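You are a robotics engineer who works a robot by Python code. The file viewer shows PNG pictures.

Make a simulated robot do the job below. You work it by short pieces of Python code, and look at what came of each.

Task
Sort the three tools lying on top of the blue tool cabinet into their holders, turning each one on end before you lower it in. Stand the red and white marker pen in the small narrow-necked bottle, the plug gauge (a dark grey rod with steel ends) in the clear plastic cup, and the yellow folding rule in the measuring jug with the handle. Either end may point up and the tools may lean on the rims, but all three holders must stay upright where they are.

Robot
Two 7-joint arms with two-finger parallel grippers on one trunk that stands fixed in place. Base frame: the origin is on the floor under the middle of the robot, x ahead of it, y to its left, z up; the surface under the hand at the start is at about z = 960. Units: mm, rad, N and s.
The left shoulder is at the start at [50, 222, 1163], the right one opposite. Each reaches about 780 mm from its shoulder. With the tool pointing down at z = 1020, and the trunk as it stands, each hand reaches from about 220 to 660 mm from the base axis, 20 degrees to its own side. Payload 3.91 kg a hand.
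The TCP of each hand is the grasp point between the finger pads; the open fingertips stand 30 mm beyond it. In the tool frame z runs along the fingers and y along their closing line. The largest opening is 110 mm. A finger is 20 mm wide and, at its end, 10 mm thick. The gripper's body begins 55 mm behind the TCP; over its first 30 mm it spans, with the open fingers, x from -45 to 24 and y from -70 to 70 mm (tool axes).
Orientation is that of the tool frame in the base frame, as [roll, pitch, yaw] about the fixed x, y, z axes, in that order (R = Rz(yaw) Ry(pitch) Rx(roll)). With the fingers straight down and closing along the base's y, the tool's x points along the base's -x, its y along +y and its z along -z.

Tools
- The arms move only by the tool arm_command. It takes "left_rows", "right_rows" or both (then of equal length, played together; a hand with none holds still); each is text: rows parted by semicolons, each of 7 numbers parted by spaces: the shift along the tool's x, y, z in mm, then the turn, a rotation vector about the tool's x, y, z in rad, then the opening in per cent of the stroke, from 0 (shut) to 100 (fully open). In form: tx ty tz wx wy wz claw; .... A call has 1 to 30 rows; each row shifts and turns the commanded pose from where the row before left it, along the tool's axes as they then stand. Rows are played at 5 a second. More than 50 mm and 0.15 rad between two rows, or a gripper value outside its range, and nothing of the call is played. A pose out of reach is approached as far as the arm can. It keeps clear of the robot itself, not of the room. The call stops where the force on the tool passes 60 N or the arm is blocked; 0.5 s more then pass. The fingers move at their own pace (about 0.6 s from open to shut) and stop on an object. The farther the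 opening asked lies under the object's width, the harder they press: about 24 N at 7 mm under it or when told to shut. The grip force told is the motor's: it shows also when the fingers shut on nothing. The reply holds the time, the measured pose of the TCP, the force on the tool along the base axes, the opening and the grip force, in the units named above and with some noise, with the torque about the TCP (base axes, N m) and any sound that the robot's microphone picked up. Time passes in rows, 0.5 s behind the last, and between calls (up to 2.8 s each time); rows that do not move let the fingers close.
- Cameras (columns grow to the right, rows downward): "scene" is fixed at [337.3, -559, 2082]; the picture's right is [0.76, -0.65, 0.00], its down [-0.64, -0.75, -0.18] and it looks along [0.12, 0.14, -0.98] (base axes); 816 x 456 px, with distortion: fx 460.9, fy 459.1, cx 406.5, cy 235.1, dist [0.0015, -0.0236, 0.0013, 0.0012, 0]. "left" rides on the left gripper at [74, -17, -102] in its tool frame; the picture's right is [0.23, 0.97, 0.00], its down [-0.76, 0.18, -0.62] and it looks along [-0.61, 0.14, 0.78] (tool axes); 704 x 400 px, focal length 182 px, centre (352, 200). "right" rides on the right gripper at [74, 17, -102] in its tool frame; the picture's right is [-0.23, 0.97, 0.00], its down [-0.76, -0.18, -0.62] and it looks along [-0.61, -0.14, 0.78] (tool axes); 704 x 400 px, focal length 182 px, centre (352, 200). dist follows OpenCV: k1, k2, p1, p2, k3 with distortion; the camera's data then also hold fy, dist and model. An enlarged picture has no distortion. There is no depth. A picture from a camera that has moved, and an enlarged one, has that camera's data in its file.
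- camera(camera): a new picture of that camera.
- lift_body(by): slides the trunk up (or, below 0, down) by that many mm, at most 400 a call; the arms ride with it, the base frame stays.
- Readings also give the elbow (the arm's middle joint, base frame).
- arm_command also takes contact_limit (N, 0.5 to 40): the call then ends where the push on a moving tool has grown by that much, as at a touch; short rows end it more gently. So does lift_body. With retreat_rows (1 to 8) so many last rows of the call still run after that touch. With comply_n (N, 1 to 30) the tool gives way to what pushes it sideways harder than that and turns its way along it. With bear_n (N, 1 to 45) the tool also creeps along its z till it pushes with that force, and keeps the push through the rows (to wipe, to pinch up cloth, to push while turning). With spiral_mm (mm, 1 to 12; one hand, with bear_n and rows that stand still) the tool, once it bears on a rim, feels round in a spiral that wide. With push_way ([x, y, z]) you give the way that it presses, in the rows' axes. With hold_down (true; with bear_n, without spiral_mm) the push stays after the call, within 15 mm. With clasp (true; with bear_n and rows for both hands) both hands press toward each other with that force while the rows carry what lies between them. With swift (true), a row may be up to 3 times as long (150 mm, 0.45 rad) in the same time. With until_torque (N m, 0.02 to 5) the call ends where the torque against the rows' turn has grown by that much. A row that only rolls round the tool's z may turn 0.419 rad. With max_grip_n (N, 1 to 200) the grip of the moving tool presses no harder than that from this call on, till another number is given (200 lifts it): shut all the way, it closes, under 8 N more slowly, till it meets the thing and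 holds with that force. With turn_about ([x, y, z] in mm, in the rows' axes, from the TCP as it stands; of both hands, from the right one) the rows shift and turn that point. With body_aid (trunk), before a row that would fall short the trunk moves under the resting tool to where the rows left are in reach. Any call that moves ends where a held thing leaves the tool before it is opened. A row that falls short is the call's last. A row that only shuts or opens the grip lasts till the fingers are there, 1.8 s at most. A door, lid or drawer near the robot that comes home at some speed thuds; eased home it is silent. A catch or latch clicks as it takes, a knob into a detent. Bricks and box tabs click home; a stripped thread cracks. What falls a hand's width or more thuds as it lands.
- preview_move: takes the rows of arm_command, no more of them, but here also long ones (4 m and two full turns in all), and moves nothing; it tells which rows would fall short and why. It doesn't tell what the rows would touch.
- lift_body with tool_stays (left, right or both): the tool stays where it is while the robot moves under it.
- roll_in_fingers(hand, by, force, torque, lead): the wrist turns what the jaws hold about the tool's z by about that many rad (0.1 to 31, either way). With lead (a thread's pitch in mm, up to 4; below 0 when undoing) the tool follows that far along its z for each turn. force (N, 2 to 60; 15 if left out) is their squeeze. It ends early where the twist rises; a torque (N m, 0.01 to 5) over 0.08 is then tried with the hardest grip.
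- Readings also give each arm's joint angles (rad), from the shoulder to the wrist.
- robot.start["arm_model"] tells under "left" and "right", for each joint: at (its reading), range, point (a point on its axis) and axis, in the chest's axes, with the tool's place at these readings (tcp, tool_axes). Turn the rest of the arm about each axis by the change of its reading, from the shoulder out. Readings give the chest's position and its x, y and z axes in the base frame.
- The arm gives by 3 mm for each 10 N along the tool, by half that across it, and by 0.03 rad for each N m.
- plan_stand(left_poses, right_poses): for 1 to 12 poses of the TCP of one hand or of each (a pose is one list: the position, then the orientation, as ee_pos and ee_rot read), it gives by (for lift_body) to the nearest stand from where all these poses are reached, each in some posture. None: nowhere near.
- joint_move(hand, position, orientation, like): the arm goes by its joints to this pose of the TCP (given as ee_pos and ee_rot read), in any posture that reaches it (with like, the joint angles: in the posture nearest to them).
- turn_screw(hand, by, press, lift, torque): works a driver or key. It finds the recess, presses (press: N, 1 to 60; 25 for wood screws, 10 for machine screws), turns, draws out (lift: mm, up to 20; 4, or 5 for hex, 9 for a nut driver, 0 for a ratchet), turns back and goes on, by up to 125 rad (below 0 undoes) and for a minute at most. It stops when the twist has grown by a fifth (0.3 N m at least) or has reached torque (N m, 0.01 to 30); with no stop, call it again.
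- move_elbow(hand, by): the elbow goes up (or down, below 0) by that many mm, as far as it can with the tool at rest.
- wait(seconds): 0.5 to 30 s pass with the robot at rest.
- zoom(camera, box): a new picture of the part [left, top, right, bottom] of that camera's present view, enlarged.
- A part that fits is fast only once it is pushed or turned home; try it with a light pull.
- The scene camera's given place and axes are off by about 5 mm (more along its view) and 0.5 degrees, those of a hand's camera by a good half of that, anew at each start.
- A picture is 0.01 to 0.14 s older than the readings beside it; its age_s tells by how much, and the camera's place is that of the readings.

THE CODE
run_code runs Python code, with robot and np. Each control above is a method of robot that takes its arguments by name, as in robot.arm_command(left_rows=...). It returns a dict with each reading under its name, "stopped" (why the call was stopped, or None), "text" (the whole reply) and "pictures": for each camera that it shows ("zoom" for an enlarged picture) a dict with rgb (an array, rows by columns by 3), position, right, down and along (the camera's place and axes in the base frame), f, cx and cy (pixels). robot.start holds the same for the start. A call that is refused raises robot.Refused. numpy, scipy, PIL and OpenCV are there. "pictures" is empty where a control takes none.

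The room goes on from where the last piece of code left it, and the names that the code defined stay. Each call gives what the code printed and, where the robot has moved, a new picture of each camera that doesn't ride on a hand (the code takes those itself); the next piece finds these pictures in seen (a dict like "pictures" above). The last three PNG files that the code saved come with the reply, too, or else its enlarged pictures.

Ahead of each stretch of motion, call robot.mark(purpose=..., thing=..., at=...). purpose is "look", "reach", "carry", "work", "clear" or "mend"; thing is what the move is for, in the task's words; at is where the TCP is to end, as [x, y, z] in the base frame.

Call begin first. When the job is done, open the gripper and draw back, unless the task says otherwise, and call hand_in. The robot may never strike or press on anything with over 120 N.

Request:
begin()

```text
The code runs in /workdir/runs/start0.
clock: 0.0
left_ee_pos: [277.8, -27.7, 1295.8]
left_ee_rot: [-3.141, 0.002, 3.14]
left_ft_force: [-0.2, 0.8, 0.0]
left_wrist_torque: [-0.01, -0.01, 0.05]
left_width: 109.8
left_gripper_force: 0.0
left_joint angles: [2.339, 0.119, -1.325, 1.436, -0.806, 1.923, -1.581]
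left_elbow: [259.5, 237.5, 1374.5]
right_ee_pos: [314.1, -461.2, 1296.9]
right_ee_rot: [-3.14, 0.001, -3.141]
right_ft_force: [0.2, 0.3, 1.2]
right_wrist_torque: [-0.03, -0.03, -0.01]
right_width: 109.9
right_gripper_force: 0.0
right_joint angles: [2.239, -0.113, 1.264, 1.358, 0.935, 2.011, 1.642]
right_elbow: [281.4, -207.9, 1352.3]
trunk travel left (down, up): [-405.0, 77.0]
chest position: [-0.2, 0.2, 1163.2]
chest axes: [[1.0, 0.0, 0.0], [0.0, 1.0, 0.0], [0.0, 0.0, 1.0]]
at 0 s; pictures: scene
```

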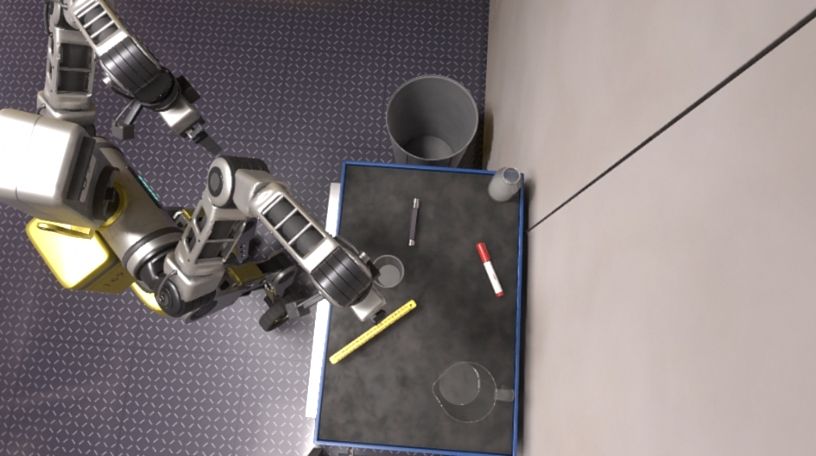

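```python
import numpy as np, cv2
from PIL import Image
s=robot.start
for k,v in s.items():
    if k not in('pictures','text'): print(k,v)
p=s['pictures']['scene']
print({k:v for k,v in p.items() if k!='rgb'})
z=robot.zoom(camera='scene',box=[300,150,560,456])
print(z['text'])
Z=z['pictures']['zoom']
print({k:v for k,v in Z.items() if k!='rgb'},Z['rgb'].shape)
Image.fromarray(Z['rgb']).save('a.png')
L=robot.camera(camera='left')['pictures']['left']; R=robot.camera(camera='right')['pictures']['right']
Image.fromarray(L['rgb']).save('l.png');Image.fromarray(R['rgb']).save('r.png')
print({k:v for k,v in L.items() if k!='rgb'});print({k:v for k,v in R.items() if k!='rgb'})
```

```text
stopped None
clock 0.0
left_ee_pos [277.8, -27.7, 1295.8]
left_ee_rot [-3.141, 0.002, 3.14]
left_ft_force [-0.2, 0.8, 0.0]
left_wrist_torque [-0.01, -0.01, 0.05]
left_width 109.8
left_gripper_force 0.0
left_joint angles [2.339, 0.119, -1.325, 1.436, -0.806, 1.923, -1.581]
left_elbow [259.5, 237.5, 1374.5]
right_ee_pos [314.1, -461.2, 1296.9]
right_ee_rot [-3.14, 0.001, -3.141]
right_ft_force [0.2, 0.3, 1.2]
right_wrist_torque [-0.03, -0.03, -0.01]
right_width 109.9
right_gripper_force 0.0
right_joint angles [2.239, -0.113, 1.264, 1.358, 0.935, 2.011, 1.642]
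right_elbow [281.4, -207.9, 1352.3]
trunk travel left (down, up) [-405.0, 77.0]
chest position [-0.2, 0.2, 1163.2]
chest axes [[1.0, 0.0, 0.0], [0.0, 1.0, 0.0], [0.0, 0.0, 1.0]]
arm_model {'left': {'at': [2.33892, 0.11816, -1.32453, 1.43588, -0.80652, 1.923, -1.58092], 'range': [[-1.15192, 2.96706], [-0.40143, 2.56563], [-2.56563, 2.56563], [0.03491, 2.51327], [-2.86234, 2.86234], [-2.00713, 2.00713], [-3.00197, 3.00197]], 'point': [[50.0, 157.8, 0.0], [50.0, 222.2, 0.0], [113.8, 232.8, 61.6], [260.8, 238.1, 210.4], [276.1, 156.5, 255.2], [278.0, -27.3, 322.8], [278.0, -27.3, 267.8]], 'axis': [[0.0, -1.0, 0.0], [-0.6948, 0.0, 0.7192], [-0.7142, -0.1179, -0.6899], [0.6945, -0.242, -0.6776], [-0.0097, 0.9385, -0.3451], [0.9999, 0.0103, -0.0001], [0.0001, 0.0003, 1.0]], 'slides': [False, False, False, False, False, False, False], 'tcp': [278.0, -27.4, 132.8], 'tool_axes': [[-1.0, -0.0002, 0.0001], [-0.0002, 1.0, -0.0003], [-0.0001, -0.0003, -1.0]]}, 'right': {'at': [2.23943, -0.1131, 1.26432, 1.35717, 0.9348, 2.00992, 1.64288], 'range': [[-1.15192, 2.96706], [-0.40143, 2.56563], [-2.56563, 2.56563], [0.03491, 2.51327], [-2.86234, 2.86234], [-2.00713, 2.00713], [-3.00197, 3.00197]], 'point': [[50.0, -157.8, 0.0], [50.0, -222.2, 0.0], [119.6, -212.2, 55.0], [280.0, -207.6, 189.4], [301.6, -284.5, 239.5], [314.4, -461.1, 323.1], [314.4, -461.2, 268.1]], 'axis': [[0.0, -1.0, 0.0], [0.6199, 0.0, -0.7847], [0.7797, 0.1128, 0.616], [0.6177, -0.2997, -0.727], [0.065, -0.9019, 0.4271], [0.9974, 0.0722, 0.0007], [0.0008, -0.002, -1.0]], 'slides': [False, False, False, False, False, False, False], 'tcp': [314.5, -461.5, 133.1], 'tool_axes': [[-1.0, -0.0001, -0.0008], [-0.0001, 1.0, -0.002], [0.0008, -0.002, -1.0]]}}
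{'position': array([ 337.3, -559. , 2082. ]), 'right': array([ 0.7635, -0.6458,  0.    ]), 'down': array([-0.6354, -0.7512, -0.1788]), 'along': array([ 0.1155,  0.1365, -0.9839]), 'f': 460.9, 'cx': 406.5, 'cy': 235.1, 'fy': 459.1, 'dist': array([ 0.0015, -0.0236,  0.0013,  0.0012,  0.    ]), 'model': 'radial', 'age_s': 0.046}
1.47 times; it has an f, cx and cy of its own
{'position': array([ 337.3, -559. , 2082. ]), 'right': array([ 0.7635, -0.6458,  0.    ]), 'down': array([-0.6354, -0.7512, -0.1788]), 'along': array([ 0.1155,  0.1365, -0.9839]), 'f': 678.9, 'cx': 373.6, 'cy': 125.9, 'age_s': 0.046} (453, 816, 3)
{'position': array([ 204.2,  -43.1, 1398.3]), 'right': array([-2.270e-01,  9.739e-01, -6.000e-04]), 'down': array([0.7625, 0.1781, 0.6219]), 'along': array([ 0.6058,  0.1407, -0.783 ]), 'f': 182.5, 'cx': 352.0, 'cy': 200.0, 'age_s': 0.024}
{'position': array([ 240.9, -443.8, 1397.8]), 'right': array([ 0.2257,  0.9742, -0.0022]), 'down': array([ 0.7611, -0.1749,  0.6246]), 'along': array([ 0.6081, -0.1426, -0.781 ]), 'f': 182.5, 'cx': 352.0, 'cy': 200.0, 'age_s': 0.026}
at 0 s; pictures: a.png, l.png, r.png
```

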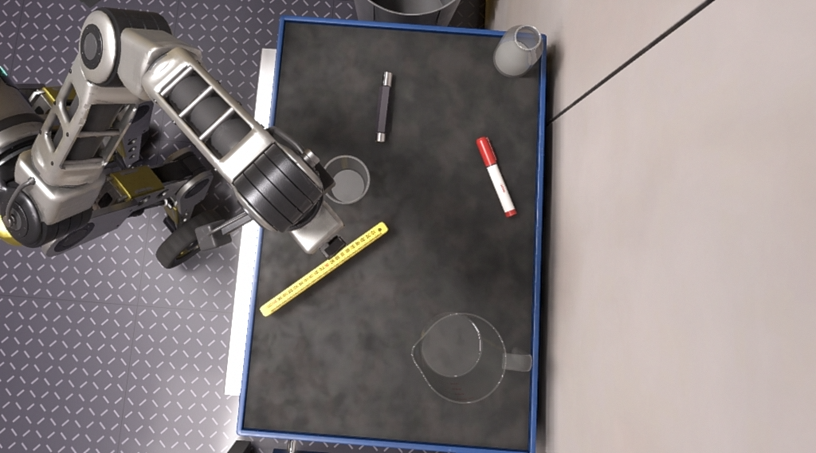

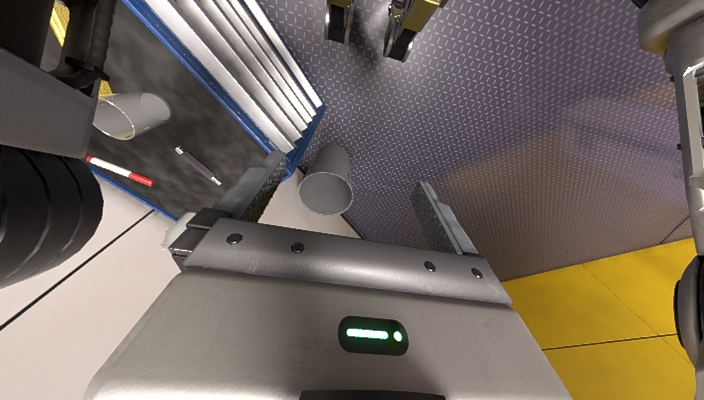

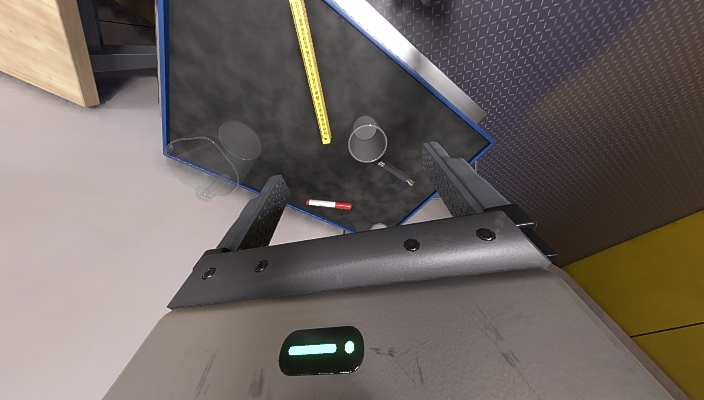

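```python
def ray(p,u,v):
    x=(u-p['cx'])/p['f']; y=(v-p['cy'])/p.get('fy',p['f'])
    if 'dist' in p and p['dist'] is not None:
        K=np.array([[p['f'],0,p['cx']],[0,p['fy'],p['cy']],[0,0,1.]])
        x,y=cv2.undistortPoints(np.array([[[u,v]]],float),K,np.array(p['dist'],float))[0,0]
    d=x*np.array(p['right'])+y*np.array(p['down'])+np.array(p['along'])
    return np.array(p['position'],float),d/np.linalg.norm(d)
def atz(p,u,v,z):
    o,d=ray(p,u,v); return o+d*(z-o[2])/d[2]
def proj(p,X):
    d=np.asarray(X,float)-np.array(p['position'])
    M=np.linalg.inv(np.array([p['right'],p['down'],p['along']]).T)
    c=d@M.T
    return np.stack([p['cx']+p['f']*c[...,0]/c[...,2],p['cy']+p.get('fy',p['f'])*c[...,1]/c[...,2]],-1)
def tri(*obs):
    A=np.zeros((3,3));b=np.zeros(3);rs=[]
    for p,u,v in obs:
        o,d=ray(p,u,v);M=np.eye(3)-np.outer(d,d);A+=M;b+=M@o;rs.append((o,M))
    X=np.linalg.solve(A,b)
    return X,[round(float(np.linalg.norm(M@(X-o))),1) for o,M in rs]
def zoom(cam,cu,cv,w,name=None):
    W,H=(816,456) if cam=='scene' else (704,400)
    h=w*H/W
    l=min(max(0,cu-w/2),W-w);t=min(max(0,cv-h/2),H-h)
    q=robot.zoom(camera=cam,box=[int(l),int(t),int(l+w),int(t+h)])['pictures']['zoom']
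    if name: Image.fromarray(q['rgb']).save(name+'.png')
    return q
np.set_printoptions(precision=3,suppress=True,linewidth=150)
S0=p;L0=L;R0=R
Sb=zoom('scene',495,195,136,'a')
Sc=zoom('scene',395,275,136,'b')
Sj=zoom('scene',470,392,150,'c')
for n,(u,v) in dict(bottle=(515,55),cup=(347,185),jug=(451,345),g1=(388,72),g2=(381,141),m1=(482,138),m2=(511,216),r1=(386,226),r2=(263,312),c1=(280,17),c2=(546,37),c3=(238,434)).items(): print(n,atz(Z,u,v,960))
```

```text
bottle [ 733.543 -465.49   960.   ]
cup [ 371.283 -450.771  960.   ]
jug [ 334.59  -752.419  960.   ]
g1 [ 548.047 -347.905  960.   ]
g2 [ 461.882 -430.939  960.   ]
m1 [ 594.284 -536.27   960.   ]
m2 [ 544.072 -663.554  960.   ]
r1 [ 377.014 -543.513  960.   ]
r2 [ 138.453 -520.124  960.   ]
c1 [ 469.041 -152.549  960.   ]
c2 [ 795.904 -476.209  960.   ]
c3 [  -5.456 -638.456  960.   ]
at 0 s; pictures: a.png, b.png, c.png
```

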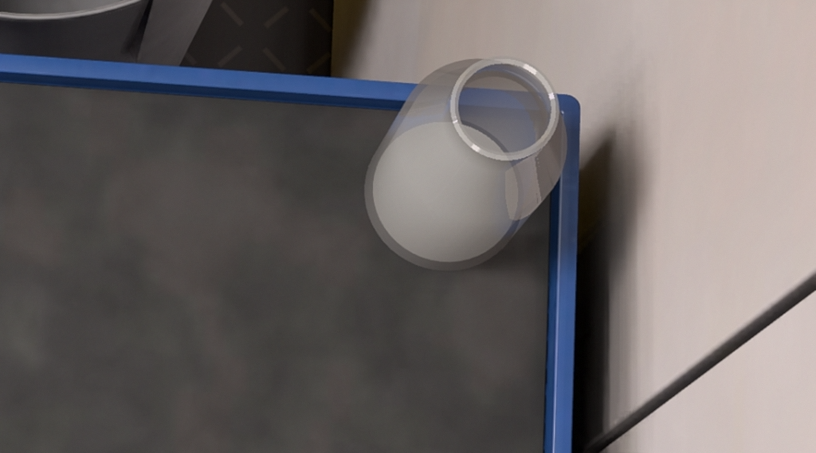

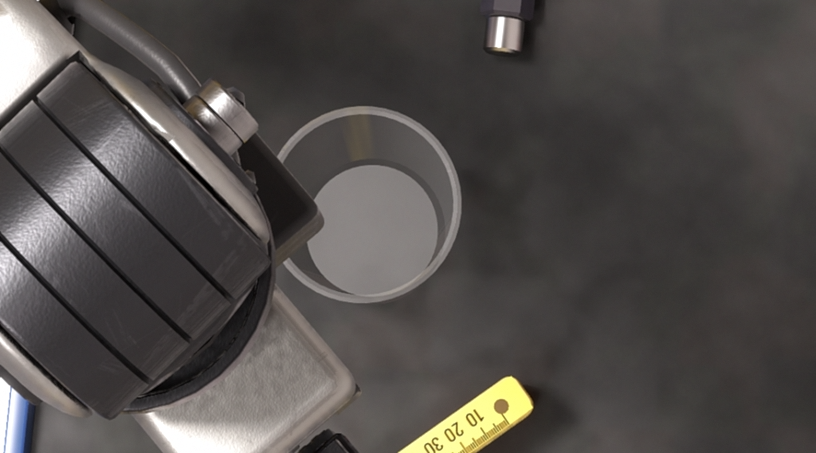

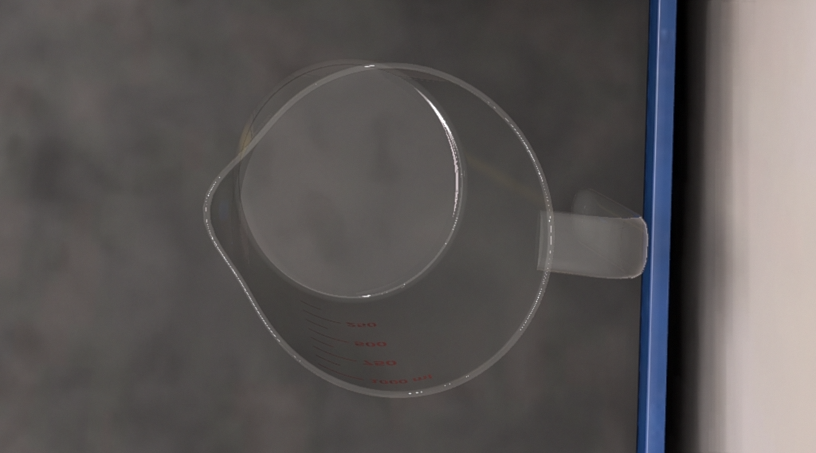

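```python
Sg=zoom('scene',415,222,136,'a')
Sm=zoom('scene',490,270,136,'b')
Sr=zoom('scene',374,332,136,'c')
```

```text
at 0 s; pictures: a.png, b.png, c.png
```

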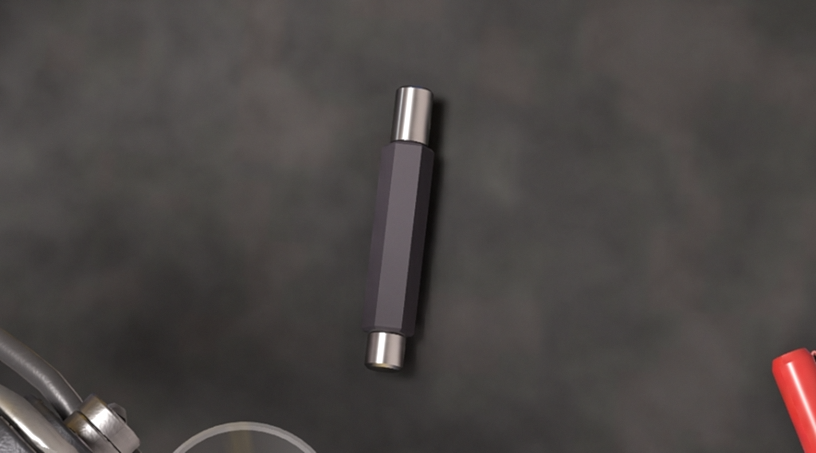

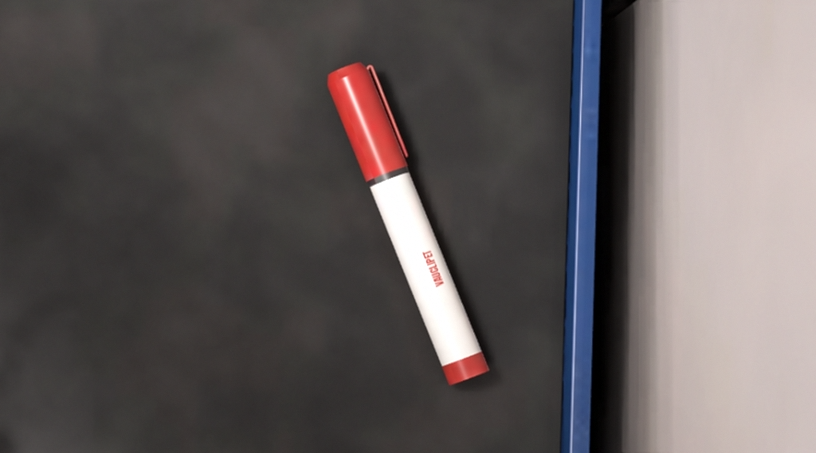

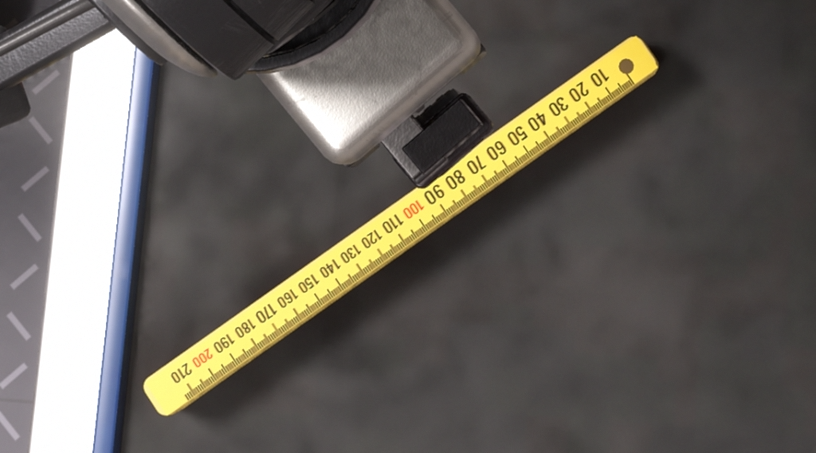

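```python
Rc=zoom('right',370,155,150,'a')
Rj=zoom('right',215,160,170,'b')
Rm=zoom('right',350,205,120,'c')
```

```text
at 0 s; pictures: a.png, b.png, c.png
```

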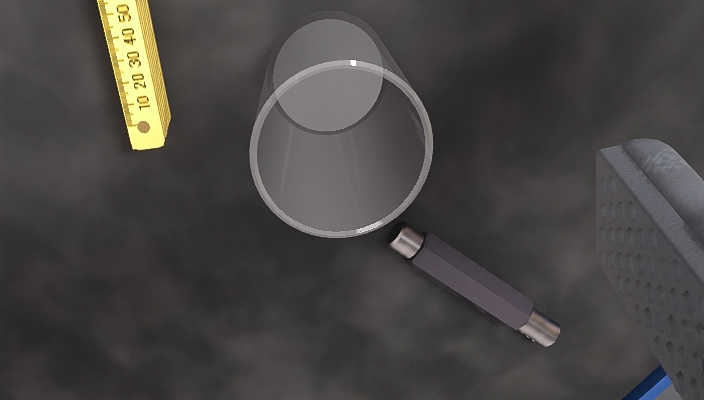

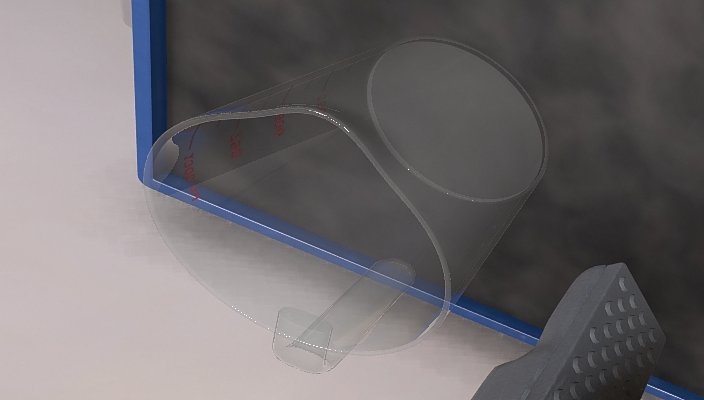

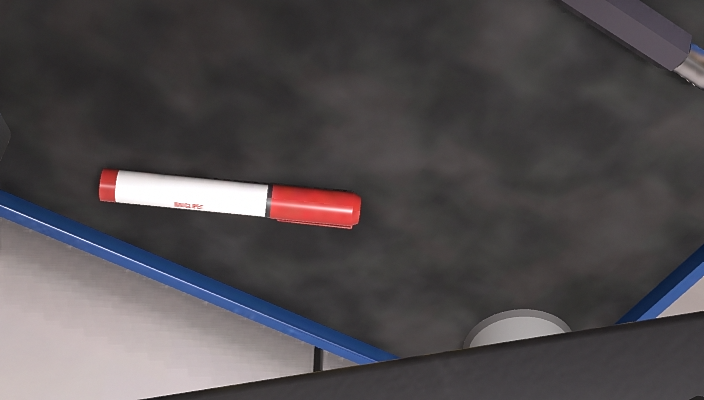

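```python
Lc=zoom('left',135,120,120,'a')
Lg=zoom('left',155,170,150,'b')
Lb=zoom('left',180,225,120,'c')
```

```text
at 0 s; pictures: a.png, b.png, c.png
```

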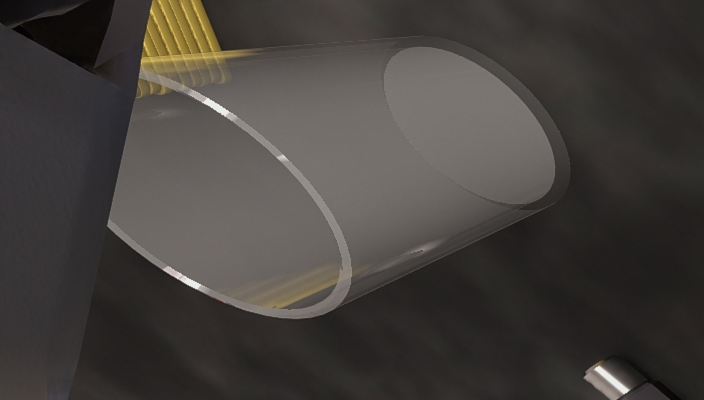

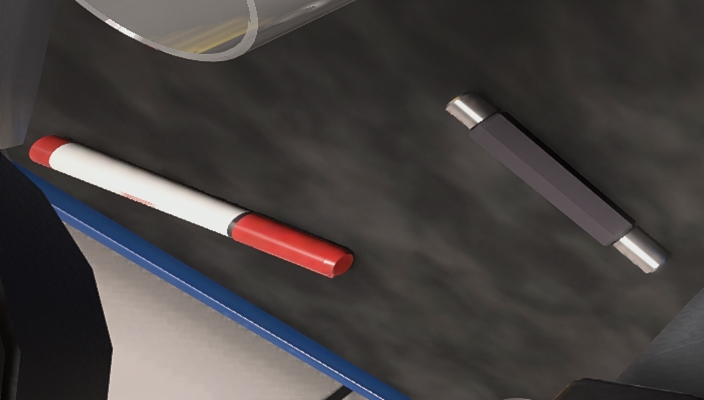

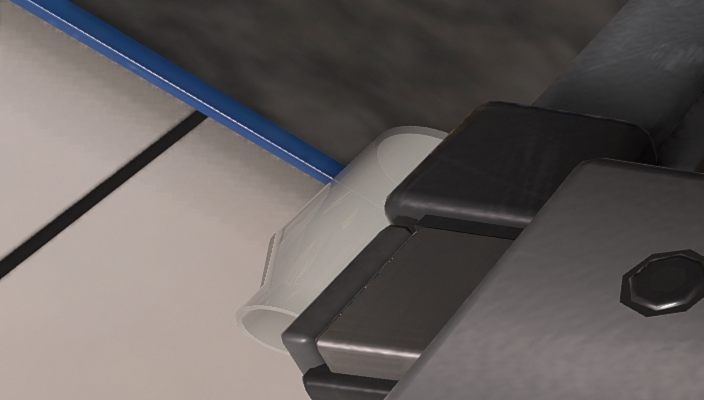

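```python
O=dict(
 g_long=[(Sg,414,88),(Rc,554,337),(Lg,659,263)],
 g_short=[(Sg,383,367),(Rc,395,233),(Lg,455,102)],
 m_cap=[(Sm,345,68),(Rm,360,210),(Lg,344,264)],
 m_tail=[(Sm,469,378),(Rm,100,185),(Lg,37,148)],
 m_band=[(Sm,389,178),(Rm,269,201),(Lg,239,226)],
 cupb=[(Sc,372,230),(Rc,328,75),(Lc,470,126)],
 cupt=[(Sc,364,204),(Rc,341,148),(Lc,215,190)],
 rivet=[(Sr,626,65.5),(Rc,143.5,127)],
 jugb=[(Sj,349,181),(Rj,457,118)],
)
for k,v in O.items():
    print(k,tri(*v),tri(*v[:2]), tri(*v[1:]) if len(v)>2 else '')
```

```text
g_long (array([ 553.663, -342.87 ,  968.956]), [10.0, 2.1, 8.2]) (array([ 541.859, -349.774,  988.206]), [3.2, 3.2]) (array([ 561.634, -340.545,  964.792]), [2.0, 2.0])
g_short (array([ 468.094, -425.823,  967.476]), [10.3, 0.6, 10.3]) (array([ 457.94 , -429.557,  984.519]), [3.6, 3.6]) (array([ 475.068, -424.551,  963.681]), [4.7, 4.7])
m_cap (array([ 600.176, -530.203,  964.674]), [9.7, 1.4, 8.7]) (array([ 590.329, -531.685,  976.602]), [4.0, 4.0]) (array([ 610.509, -531.744,  958.477]), [2.6, 2.6])
m_tail (array([ 552.703, -659.275,  965.638]), [8.5, 0.8, 8.2]) (array([ 545.568, -658.918,  973.457]), [3.7, 3.7]) (array([ 562.279, -664.022,  958.695]), [3.0, 3.0])
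m_band (array([ 582.96 , -576.267,  965.843]), [9.5, 0.9, 8.7]) (array([ 574.59 , -576.993,  974.952]), [4.3, 4.3]) (array([ 592.229, -578.043,  960.35 ]), [3.1, 3.1])
cupb (array([ 380.114, -447.335,  956.134]), [9.9, 1.6, 9.5]) (array([ 372.334, -449.804,  974.887]), [4.3, 4.3]) (array([ 385.001, -445.32 ,  954.803]), [4.6, 4.6])
cupt (array([ 380.542, -446.993, 1049.52 ]), [9.1, 1.5, 8.2]) (array([ 373.234, -449.26 , 1065.102]), [4.0, 4.0]) (array([ 385.221, -445.159, 1048.174]), [3.6, 3.6])
rivet (array([ 367.575, -538.054,  998.397]), [4.4, 4.4]) (array([ 367.575, -538.054,  998.397]), [4.4, 4.4]) 
jugb (array([ 337.295, -752.151,  952.186]), [2.5, 2.5]) (array([ 337.295, -752.151,  952.186]), [2.5, 2.5])
at 0 s; pictures: none, as the robot has not moved
```

```python
from scipy.spatial.transform import Rotation as Ro
def Rm_(rpy): return Ro.from_euler('xyz',rpy).as_matrix()
P0=np.array(s['right_ee_pos']);Q0=Rm_(s['right_ee_rot'])
Rf1=zoom('right',255,215,150);Rf2=zoom('right',465,182,150)
for q,n,sg in((Rf1,'a',-1),(Rf2,'b',1)):
    im=np.clip(255*(q['rgb']/255.)**0.6,0,255).astype(np.uint8).copy()
    for x in(-10,10):
        for zz in(30,20,10,0,-10,-20,-30):
            u,v=proj(q,P0+Q0@np.array([x,sg*54.95,zz]));cv2.circle(im,(int(round(u)),int(round(v))),2,(255,0,0),-1)
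    Image.fromarray(im).resize((1408,800),Image.LANCZOS).save(n+'.png')
Sh=zoom('scene',190,120,150,'c')
```

```text
at 0 s; pictures: a.png, b.png, c.png
```

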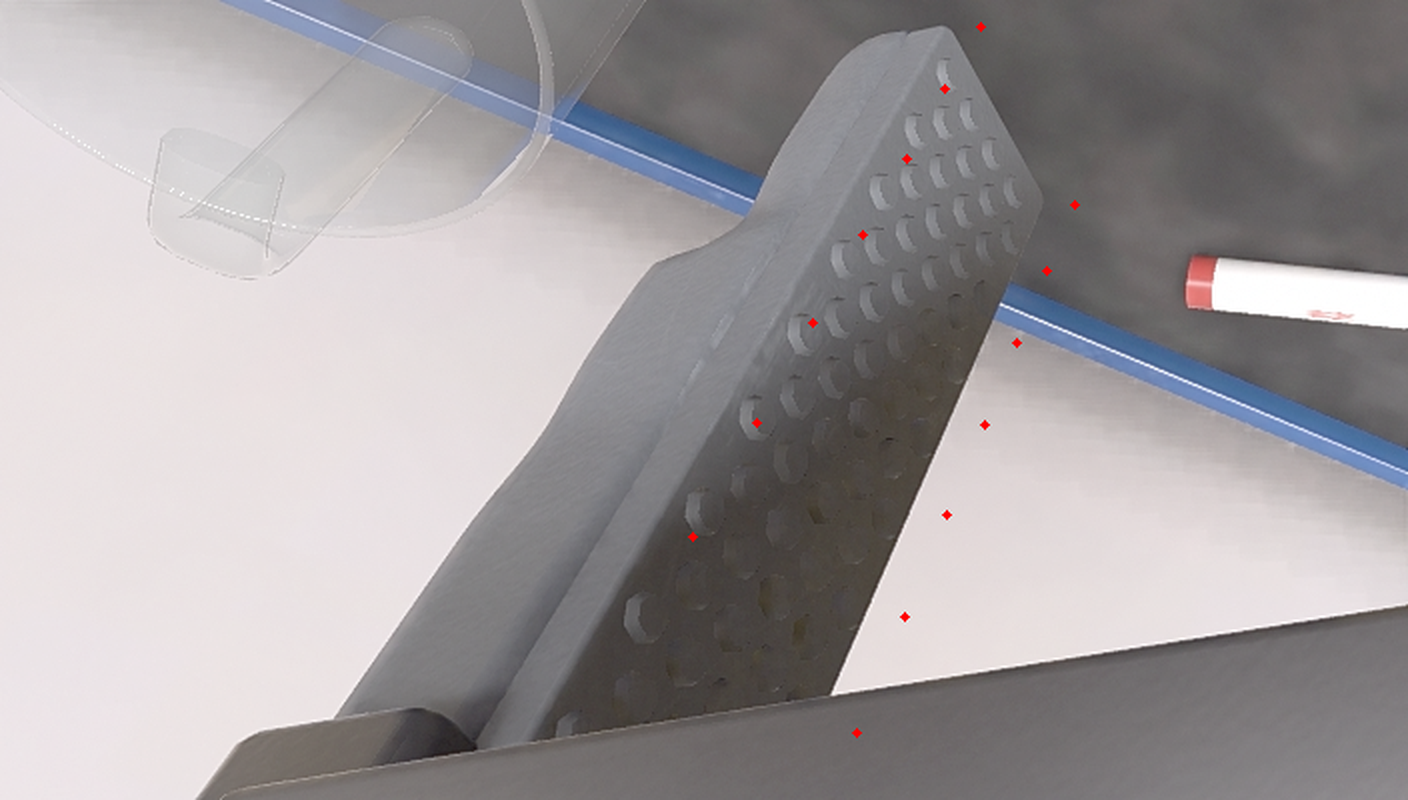

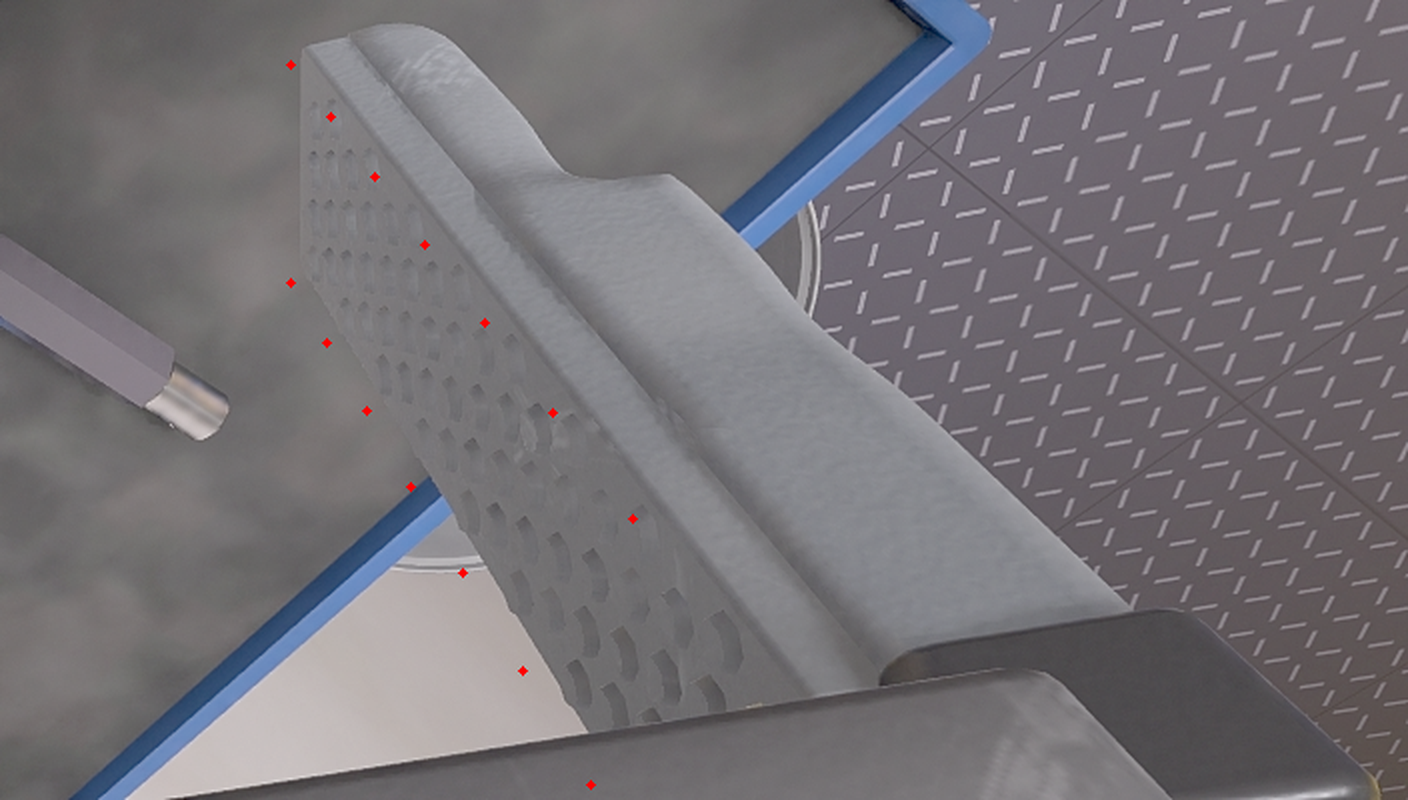

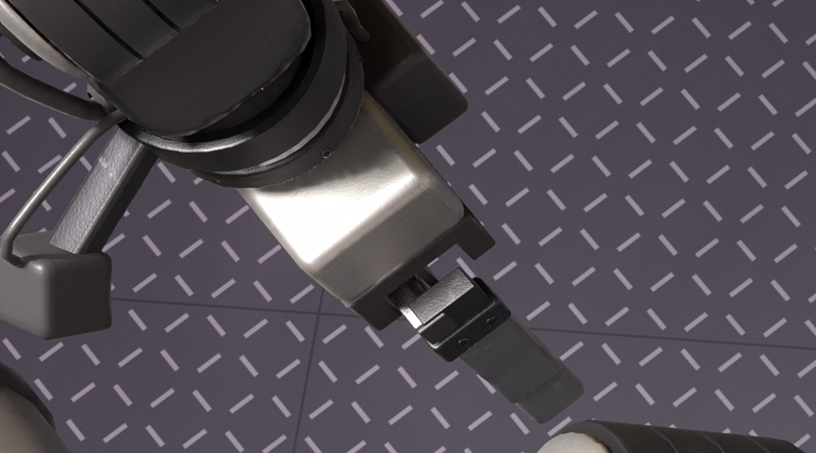

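```python
from scipy.optimize import least_squares
def avgpose(ps):
    for k in('position','right','down','along'):
        m=np.mean([q[k] for q in ps],0)
        for q in ps:q[k]=m
avgpose([R0,Rc,Rj,Rm,Rf1,Rf2]);avgpose([L0,Lc,Lg,Lb])
for q in(S0,Z,Sb,Sc,Sj,Sg,Sm,Sr,Sh):q['cam']='scene'
for q in(R0,Rc,Rj,Rm,Rf1,Rf2):q['cam']='right'
for q in(L0,Lc,Lg,Lb):q['cam']='left'
CAL={c:np.zeros(6) for c in('scene','right','left')}
def cor(q,cal=None):
    c=(cal or CAL)[q['cam']];A=np.array([q['right'],q['down'],q['along']]).T
    B=A@Ro.from_rotvec(c[3:]).as_matrix();r=dict(q);r['position']=q['position']+A@c[:3];r['right'],r['down'],r['along']=B.T
    return r
PTS={k:list(v) for k,v in O.items() if k not in('cupb','cupt','jugb')}
CIR=dict(
 cup=dict(top=[(Sc,[(364,106),(461,204),(362,303),(432,134),(432,273),(296,134)]),(Rc,[(250,152),(433,145),(345,60),(337,237)]),(Lc,[(353,275),(298,319),(220,102),(285,155),(180,281)])],
          base=[(Sc,[(372,165),(438,230),(307,232)]),(Rc,[(273,76),(383,73),(328,19),(327,131)]),(Lc,[(384,82),(555,170),(422,47),(518,205)])]),
 jug=dict(top=[(Sj,[(385,63),(553,232),(410,398),(505,111),(505,351)]),(Rj,[(144,185),(385,355),(234,309),(451,290)])],
          base=[(Sj,[(465,180),(355,299),(350,59),(233,180)]),(Rj,[(367,90),(549,155),(425,36),(495,204)])]),
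 bottle=dict(top=[(Sb,[(450,107),(560,111),(503,58),(507,161)])],
          base=[(Sb,[(373,190),(447,262),(445,122),(395,241)]),(Rm,[(523,317),(490,325),(556,324)])]))
FING=[(Rf1,472,13,(10,-1)),(Rf1,521,99,(-10,-1)),(Rf2,151,25,(10,1)),(Rf2,151,135,(-10,1))]
def BA(ztab=(960,3),verbose=True):
    names=list(PTS);x0=[0]*18
    for k in names:x0+=list(tri(*PTS[k])[0])
    init=dict(cup=[380,-447,1052,36,963,27],jug=[337,-752,1110,60,963,47],bottle=[738,-462,1050,21,963,30])
    for k in CIR:x0+=init[k]
    x0+=[0,0,0,960]
    def un(x):
        cal={c:np.r_[x[6*i:6*i+3],x[6*i+3:6*i+6]/1000] for i,c in enumerate(('scene','right','left'))}
        P={k:x[18+3*i:21+3*i] for i,k in enumerate(names)};o=18+3*len(names)
        C={k:x[o+6*i:o+6*i+6] for i,k in enumerate(CIR)}
        return cal,P,C,x[-4:]
    def res(x):
        cal,P,C,e=un(x);r=[];cc={}
        def g(q):
            if id(q) not in cc:cc[id(q)]=cor(q,cal)
            return cc[id(q)]
        r+=list(cal['scene']/[4,4,8,.007,.007,.007])+list(cal['right']/[2.5,2.5,4,.004,.004,.004])+list(cal['left']/[2.5,2.5,4,.004,.004,.004])
        for k in names:
            for q,u,v in PTS[k]:
                c=g(q);D=(P[k]-c['position'])@c['along'];r+=list((proj(c,P[k])-[u,v])*D/c['f']/0.9)
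        for k in CIR:
            for part,(zz,rr) in(('top',C[k][2:4]),('base',C[k][4:6])):
                for q,uv in CIR[k][part]:
                    for u,v in uv:r.append((np.linalg.norm(atz(g(q),u,v,zz)[:2]-C[k][:2])-rr)/1.0)
            r.append((C[k][4]-e[3]-3)/2)
        for q,u,v,(fx,sg) in FING:
            r+=list((proj(g(q),P0+Q0@np.array([fx*(1+e[2]/10),sg*(54.95+e[0]),30+e[1]]))-[u,v])/4)
        r+=[e[0]/1,e[1]/1,e[2]/1,(e[3]-ztab[0])/ztab[1]]
        for k in('g_long','g_short','m_cap','m_tail'):r.append((P[k][2]-e[3]-9.2)/0.8)
        return np.array(r)
    so=least_squares(res,np.array(x0,float),loss='soft_l1');cal,P,C,e=un(so.x)
    sd=un(np.sqrt(np.diag(np.linalg.inv(so.jac.T@so.jac))))
    CAL.update(cal)
    if verbose:
        print('rms',np.sqrt(np.mean(so.fun**2)),'max',np.abs(so.fun).max(),np.abs(so.fun).argmax());print(cal);print('e',e,sd[3])
        for k in P:print(k,P[k],sd[1][k])
        for k in C:print(k,C[k],sd[2][k])
    return P,C,e
P,C,e=BA()
for uv in[(633,35),(660,66),(144,384),(165,417)]:print(atz(cor(Sr),*uv,P['rivet'][2]))
```

```text
rms 0.46410810014042253 max 1.9134823582710176 14
{'scene': array([ 0.92 , -3.149,  1.304,  0.007,  0.002,  0.005]), 'right': array([ 1.259, -0.024,  3.772, -0.002, -0.001,  0.   ]), 'left': array([-0.636, -3.122, -7.654,  0.002,  0.001,  0.001])}
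e [  0.535  -0.23   -0.33  959.309] [0.864 0.986 0.381 2.591]
g_long [ 556.635 -342.817  968.579] [2.316 1.37  2.644]
g_short [ 469.462 -425.189  968.833] [1.984 1.248 2.667]
m_cap [ 600.676 -529.044  967.744] [2.497 1.581 2.783]
m_tail [ 552.326 -657.149  968.952] [2.352 1.953 2.758]
m_band [ 583.256 -574.893  968.756] [2.465 1.721 2.944]
rivet [ 374.21  -534.73   993.821] [1.842 1.401 4.39 ]
cup [ 381.761 -445.592 1058.257   36.981  960.85    26.96 ] [1.604 1.036 2.485 0.342 2.812 0.348]
jug [ 344.385 -743.191 1104.917   59.814  962.175   49.803] [1.757 2.204 2.463 0.607 2.97  0.479]
bottle [ 737.707 -462.294 1073.814   20.932  962.033   30.992] [3.179 1.674 3.946 0.542 2.99  0.637]
[ 384.182 -527.334  993.821]
[ 384.384 -543.394  993.821]
[ 154.465 -506.128  993.821]
[ 152.911 -520.94   993.821]
at 0 s; pictures: none, as the robot has not moved
```

```python
from scipy.interpolate import CubicSpline, PchipInterpolator
from scipy.spatial.transform import Slerp
ZU=np.array([0,0,1.]);rad=np.radians
def hd(d):return np.array([np.cos(rad(d)),np.sin(rad(d)),0])
def frame(z,x):
    z=z/np.linalg.norm(z);x=x-z*(x@z);x/=np.linalg.norm(x);return np.array([x,np.cross(z,x),z]).T
def pickR(a_deg,al,cam):  # cam=+1: camera toward the end that goes down
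    a=hd(a_deg);al=rad(al);return frame(-ZU*np.cos(al)+a*np.sin(al),cam*(a*np.cos(al)+ZU*np.sin(al)))
def placeR(h_deg,al,cam):
    h=hd(h_deg);al=rad(al);return frame(h*np.cos(al)-ZU*np.sin(al),cam*(-ZU*np.cos(al)-h*np.sin(al)))
def rpy(Q):return list(Ro.from_matrix(Q).as_euler('xyz'))
last=s
def cur():return np.array(last['right_ee_pos'],float),Rm_(last['right_ee_rot'])
def torows(poses,start=None):
    p,Q=start or cur();out=[]
    for p2,Q2,w in poses:
        t=Q.T@(p2-p);r=Ro.from_matrix(Q.T@Q2).as_rotvec()
        out.append(' '.join(['%.2f'%v for v in t]+['%.4f'%v for v in r]+['%.1f'%w]));p,Q=p2,Q2
    return '; '.join(out)
def slerp(Q1,Q2,t):return Q1@Ro.from_rotvec(Ro.from_matrix(Q1.T@Q2).as_rotvec()*t).as_matrix()
def bez(pts,t):
    pts=[np.array(q,float) for q in pts]
    while len(pts)>1:pts=[a+(b-a)*t for a,b in zip(pts[:-1],pts[1:])]
    return pts[0]
def ss(t,a=0,b=1):
    t=np.clip((t-a)/(b-a),0,1);return t*t*(3-2*t)
def sample(fn,vmax=36,wmax=0.13,ramp=3):
    ts=np.linspace(0,1,401);ps=[fn(t) for t in ts]
    d=[0]+[max(np.linalg.norm(b[0]-a[0])/vmax,Ro.from_matrix(a[1].T@b[1]).magnitude()/wmax,1e-6) for a,b in zip(ps[:-1],ps[1:])]
    c=np.cumsum(d);n=2
    while True:
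        i=np.arange(n);v=np.minimum(1,np.minimum((i+.7)/ramp,(n-i-.3)/ramp))
        if v.sum()>=c[-1]:break
        n+=1
    return [fn(t) for t in np.interp(np.cumsum(v)/v.sum()*c[-1],c,ts)]
def show(r):
    print('stopped',r['stopped'],'|',{k:r[k] for k in r if k.startswith('right_') or k in('clock','chest position') or 'sound' in k})
def go(poses,**kw):
    global last
    last=robot.arm_command(right_rows=torows(poses),**kw);show(last);return last
AM=s['arm_model']['right']
def fk(q,chest=(0,0,1163.2)):
    Q=np.eye(3);t=np.zeros(3);pts=[]
    for i in range(7):
        pt=np.array(AM['point'][i]);pts.append(Q@pt+t+chest)
        Ri=Ro.from_rotvec(np.array(AM['axis'][i])*(q[i]-AM['at'][i])).as_matrix()
        t=Q@(pt-Ri@pt)+t;Q=Q@Ri
    return Q@np.array(AM['tcp'])+t+chest,Q@np.array(AM['tool_axes']).T,pts
# gripper body size
c=cor(R0)
for uv in[(197,262),(503,210),(168,307),(548,264)]:
    o,d=ray(c,*uv);o=Q0.T@(o-P0);d=Q0.T@d;print(uv,o+d*(24-o[0])/d[0],o+d*(-55-o[2])/d[2])
Qr=pickR(-5.4,30,-1);Gr=np.array([200,-517.9,995.])
Qj=placeR(-100,30,-1);Qj2=placeR(-100,51,-1)
seq=[(Gr-Qr[:,2]*80,Qr,50),(Gr,Qr,50),(Gr+[0,0,100],Qr,0),(np.array([349,-712,1300.]),Qj,0),(np.array([349,-712,1150.]),Qj,0),(np.array([338,-778,1145.]),Qj2,0)]
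r=robot.preview_move(right_rows=torows(seq));print(r)
```

```text
(197, 262) [ 24.    -53.166 -58.854] [ 19.423 -60.164 -55.   ]
(503, 210) [ 24.     54.248 -56.508] [ 22.31   55.565 -55.   ]
(168, 307) [ 24.    -51.29  -74.746] [ -15.452 -110.019  -55.   ]
(548, 264) [ 24.     52.953 -74.613] [-14.962  82.238 -55.   ]
{'stopped': None, 'text': 'every row is in reach', 'every row is in reach': '', 'pictures': {}}
at 0 s; pictures: scene
```

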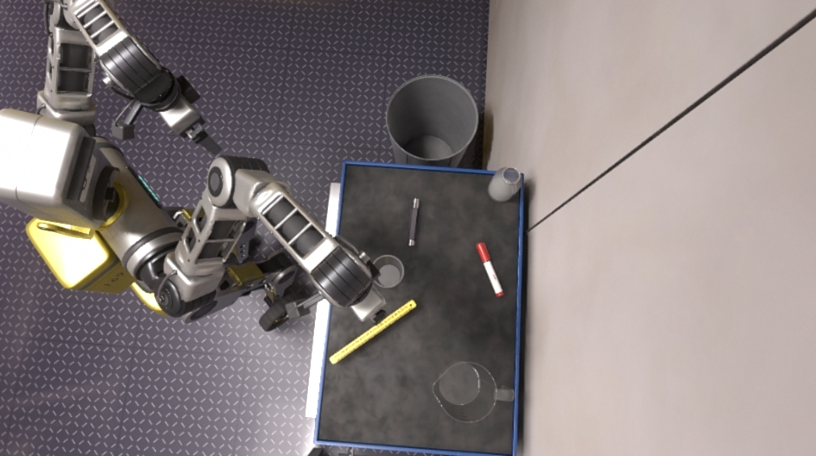

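```python
LIM=np.array(AM['range'])
def ik(p,Q,q0,chest=(0,0,1163.2)):
    def f(q):
        a,B,_=fk(q,chest);return np.r_[a-p,300*Ro.from_matrix(B.T@Q).as_rotvec(),0.3*(q-q0)]
    so=least_squares(f,np.clip(q0,LIM[:,0]+.03,LIM[:,1]-.03),bounds=(LIM[:,0]+.02,LIM[:,1]-.02),max_nfev=60)
    return so.x,np.linalg.norm(so.fun[:6])
Qm=pickR(-110.7,15,1);Gm=np.array([597,-539,968.5])-Qm[:,2]*24
Qb=placeR(0,15,1);Gb=np.array([737.7,-462.3,1090])-Qb[:,2]*24
Qg=pickR(-136.6,10,1);Gg=np.array([549,-350,968.5])-Qg[:,2]*24
Qc=placeR(25,10,1);Gc=np.array([381.8,-445.6,1072])-Qc[:,2]*24
seq2=[(np.array([350,-700,1250.]),Qj2,50),(Gm+[0,0,80],Qm,50),(Gm,Qm,50),(Gm+[0,0,80],Qm,0),(Gb+[0,0,135],Qb,0),(Gb,Qb,0),(Gb+[-60,0,30],Qb,50),(Gg+[0,0,80],Qg,50),(Gg,Qg,50),(Gg+[0,0,80],Qg,50),(Gc+[0,0,120],Qc,0),(Gc,Qc,0)]
print(robot.preview_move(right_rows=torows(seq+seq2))['text'])
q=np.array(s['right_joint angles']);pp,QQ=cur()
for i,(a,B,w) in enumerate(seq+seq2):
    for t in np.linspace(0,1,6)[1:]:q,er=ik(pp+(a-pp)*t,slerp(QQ,B,t),q)
    pp,QQ=a,B;pts=fk(q)[2];print(i+1,q.round(2),round(er,1),'elbow',pts[3].round(),'wrist',pts[5].round())
```

```text
right hand would fall short: row 8, 9, 10, 11 (row 8: joint 4 at its end (1 is at the shoulder); short by 114.0 mm and 0.14 rad; another posture of the arm reaches the last pose; with body_aid the robot looks for a place from which the rows are in reach)
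1 [2.33 0.29 1.43 2.24 1.38 1.46 0.68] 0.0 elbow [ 251. -325. 1358.] wrist [  66. -505. 1229.]
2 [2.24 0.34 1.72 2.24 1.62 1.31 0.64] 0.0 elbow [ 267. -341. 1330.] wrist [ 105. -509. 1160.]
3 [2.33 0.16 1.45 2.18 1.37 1.47 0.88] 0.0 elbow [ 260. -289. 1365.] wrist [ 105. -509. 1260.]
4 [1.96 0.17 1.24 1.11 0.96 0.97 0.38] 0.0 elbow [ 315. -292. 1280.] wrist [ 378. -550. 1395.]
5 [1.71 0.08 1.46 1.42 1.12 0.68 0.37] 0.0 elbow [ 342. -266. 1208.] wrist [ 378. -550. 1245.]
6 [1.9  0.51 1.47 0.84 1.05 1.08 0.41] 0.0 elbow [ 286. -385. 1247.] wrist [ 359. -660. 1293.]
7 [2.06 0.27 1.34 0.97 0.96 1.26 0.38] 0.0 elbow [ 296. -321. 1300.] wrist [ 371. -582. 1398.]
8 [1.73 0.36 1.58 0.14 1.23 1.6  1.39] 38.3 elbow [ 317. -347. 1207.] wrist [ 576. -468. 1250.]
9 [1.59 0.37 1.6  0.14 1.28 1.49 1.43] 32.6 elbow [ 320. -349. 1169.] wrist [ 582. -471. 1174.]
10 [1.72 0.37 1.44 0.14 1.37 1.61 1.39] 38.3 elbow [ 317. -347. 1207.] wrist [ 576. -468. 1250.]
11 [1.98 0.07 1.97 0.85 2.22 0.85 1.78] 0.0 elbow [ 324. -261. 1275.] wrist [ 531. -462. 1280.]
12 [1.79 0.06 2.09 0.96 2.54 0.85 1.42] 0.0 elbow [ 341. -257. 1217.] wrist [ 531. -462. 1145.]
13 [ 1.93 -0.05  2.06  1.33  2.54  1.06  1.33] 0.0 elbow [ 332. -224. 1260.] wrist [ 471. -462. 1175.]
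14 [ 1.76 -0.25  1.6   0.9   1.26  1.73  1.7 ] 0.0 elbow [ 338. -167. 1219.] wrist [ 576. -324. 1259.]
15 [ 1.63 -0.29  1.64  0.98  1.32  1.58  1.7 ] 0.0 elbow [ 341. -157. 1180.] wrist [ 576. -324. 1179.]
16 [ 1.76 -0.25  1.6   0.9   1.26  1.73  1.7 ] 0.0 elbow [ 338. -167. 1219.] wrist [ 576. -324. 1259.]
17 [2.46 0.18 1.81 2.   1.78 1.99 0.76] 0.0 elbow [ 236. -296. 1385.] wrist [ 191. -535. 1229.]
18 [2.23 0.4  2.03 2.01 1.84 1.97 0.44] 0.0 elbow [ 266. -354. 1321.] wrist [ 191. -535. 1109.]
at 0 s; pictures: scene
```

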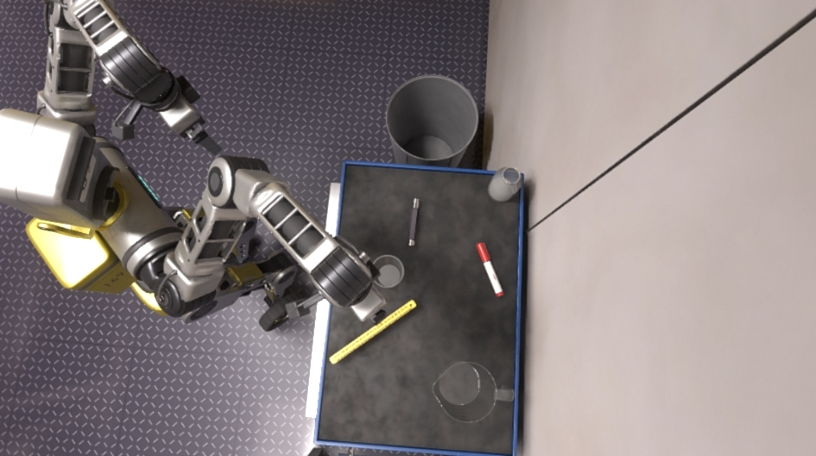

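```python
Gr=np.array([194.5,-517.4,996.])
p0,Qs=cur();pre=Gr+[5,-0.5,60]
path=sample(lambda t:(bez([p0,pre+[25,-2,90],pre],t),slerp(Qs,Qr,ss(t,0,.95)),100-58*ss(t,0,.8)),vmax=36,ramp=2.5)
print(len(path))
robot.mark(purpose='reach',thing='yellow folding rule',at=Gr.tolist())
go(path)
def hand(name=None):
    q=robot.camera(camera='right')['pictures']['right'];q['cam']='right'
    if name:Image.fromarray(q['rgb']).save(name+'.png')
    return q
def zat(base,X,w,name=None):
    u,v=proj(cor(base),X);q=zoom(base['cam'],u,v,w,name);q['cam']=base['cam'];return q
R1=hand('a');R1a=zat(R1,[385,-490,1000],200,'b');R1b=zat(R1,[344,-743,1020],240,'c');avgpose([R1,R1a,R1b])
```

```text
10
stopped None | {'clock': 2.4, 'right_ee_pos': [199.4, -519.5, 1056.8], 'right_ee_rot': [-3.14, 0.526, 3.048], 'right_ft_force': [-0.5, 0.3, -0.4], 'right_wrist_torque': [0.03, 0.01, 0.0], 'right_width': 46.0, 'right_gripper_force': 0.0, 'right_joint angles': [2.391, 0.229, 1.576, 2.211, 1.417, 1.311, 0.796], 'right_elbow': [246.7, -309.0, 1373.6], 'chest position': [0.3, -0.4, 1163.8]}
at 3 s; pictures: scene, a.png, b.png, c.png
```

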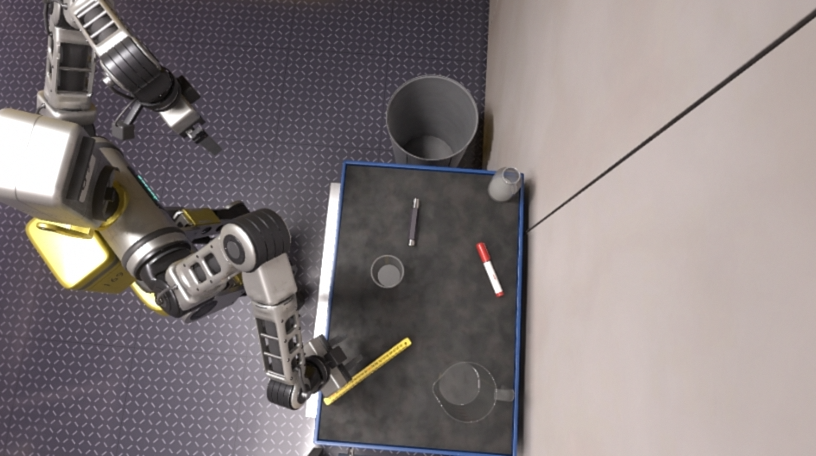

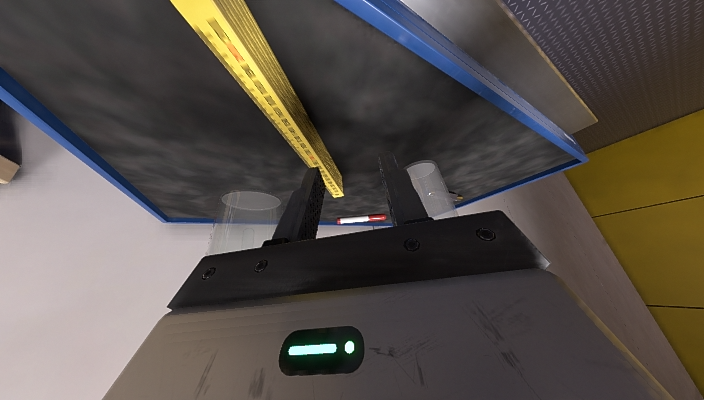

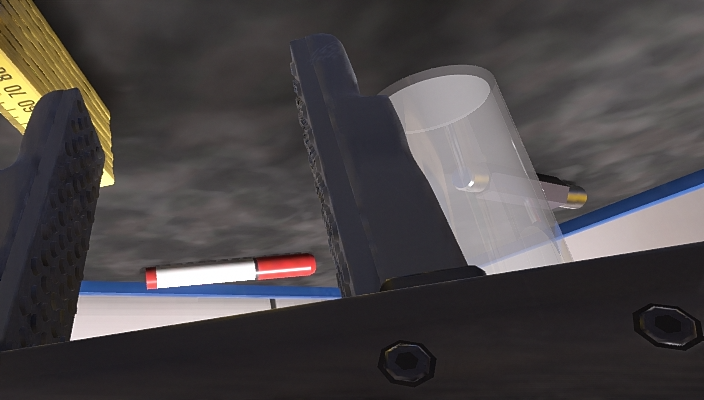

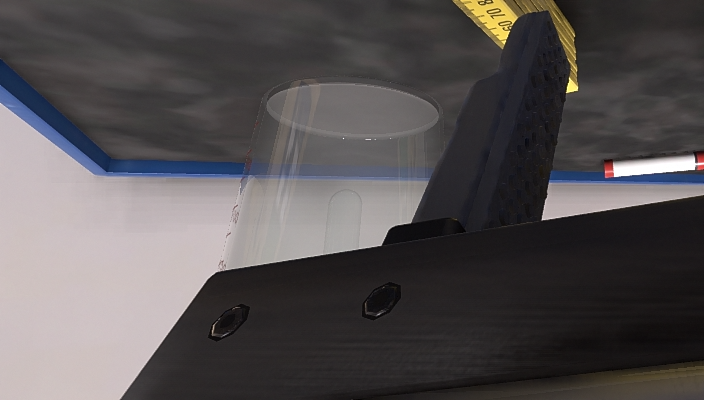

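```python
print(last['text'])
Sr2=zoom('scene',368,372,136,'a');Sr2['cam']='scene'
R1c=zoom('right',260,100,350,'b');R1c['cam']='right'
S1=robot.camera(camera='scene')['pictures']['scene']
d=np.abs(S1['rgb'].astype(int)-S0['rgb'].astype(int)).astype(np.uint8)[140:456,300:560]
Image.fromarray(np.clip(d*3.,0,255).astype(np.uint8)).resize((520,632)).save('c.png')
```

```text
clock: 2.4
left_ee_pos: [277.8, -27.7, 1295.8]
left_ee_rot: [-3.141, 0.002, 3.14]
left_ft_force: [-0.3, -0.2, 0.2]
left_wrist_torque: [-0.01, 0.02, 0.01]
left_width: 109.8
left_gripper_force: 0.0
left_joint angles: [2.337, 0.119, -1.325, 1.44, -0.806, 1.922, -1.58]
left_elbow: [259.5, 237.5, 1374.5]
right_ee_pos: [199.4, -519.5, 1056.8]
right_ee_rot: [-3.14, 0.526, 3.048]
right_ft_force: [-0.5, 0.3, -0.4]
right_wrist_torque: [0.03, 0.01, 0.0]
right_width: 46.0
right_gripper_force: 0.0
right_joint angles: [2.391, 0.229, 1.576, 2.211, 1.417, 1.311, 0.796]
right_elbow: [246.7, -309.0, 1373.6]
right joints allow a turn about the tool's z of: [2.094, -4.014]
trunk travel left (down, up): [-405.0, 77.0]
chest position: [0.3, -0.4, 1163.8]
chest axes: [[1.0, 0.0, 0.0], [0.0, 1.0, 0.0], [0.0, 0.0, 1.0]]
at 3 s; pictures: a.png, b.png, c.png
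```

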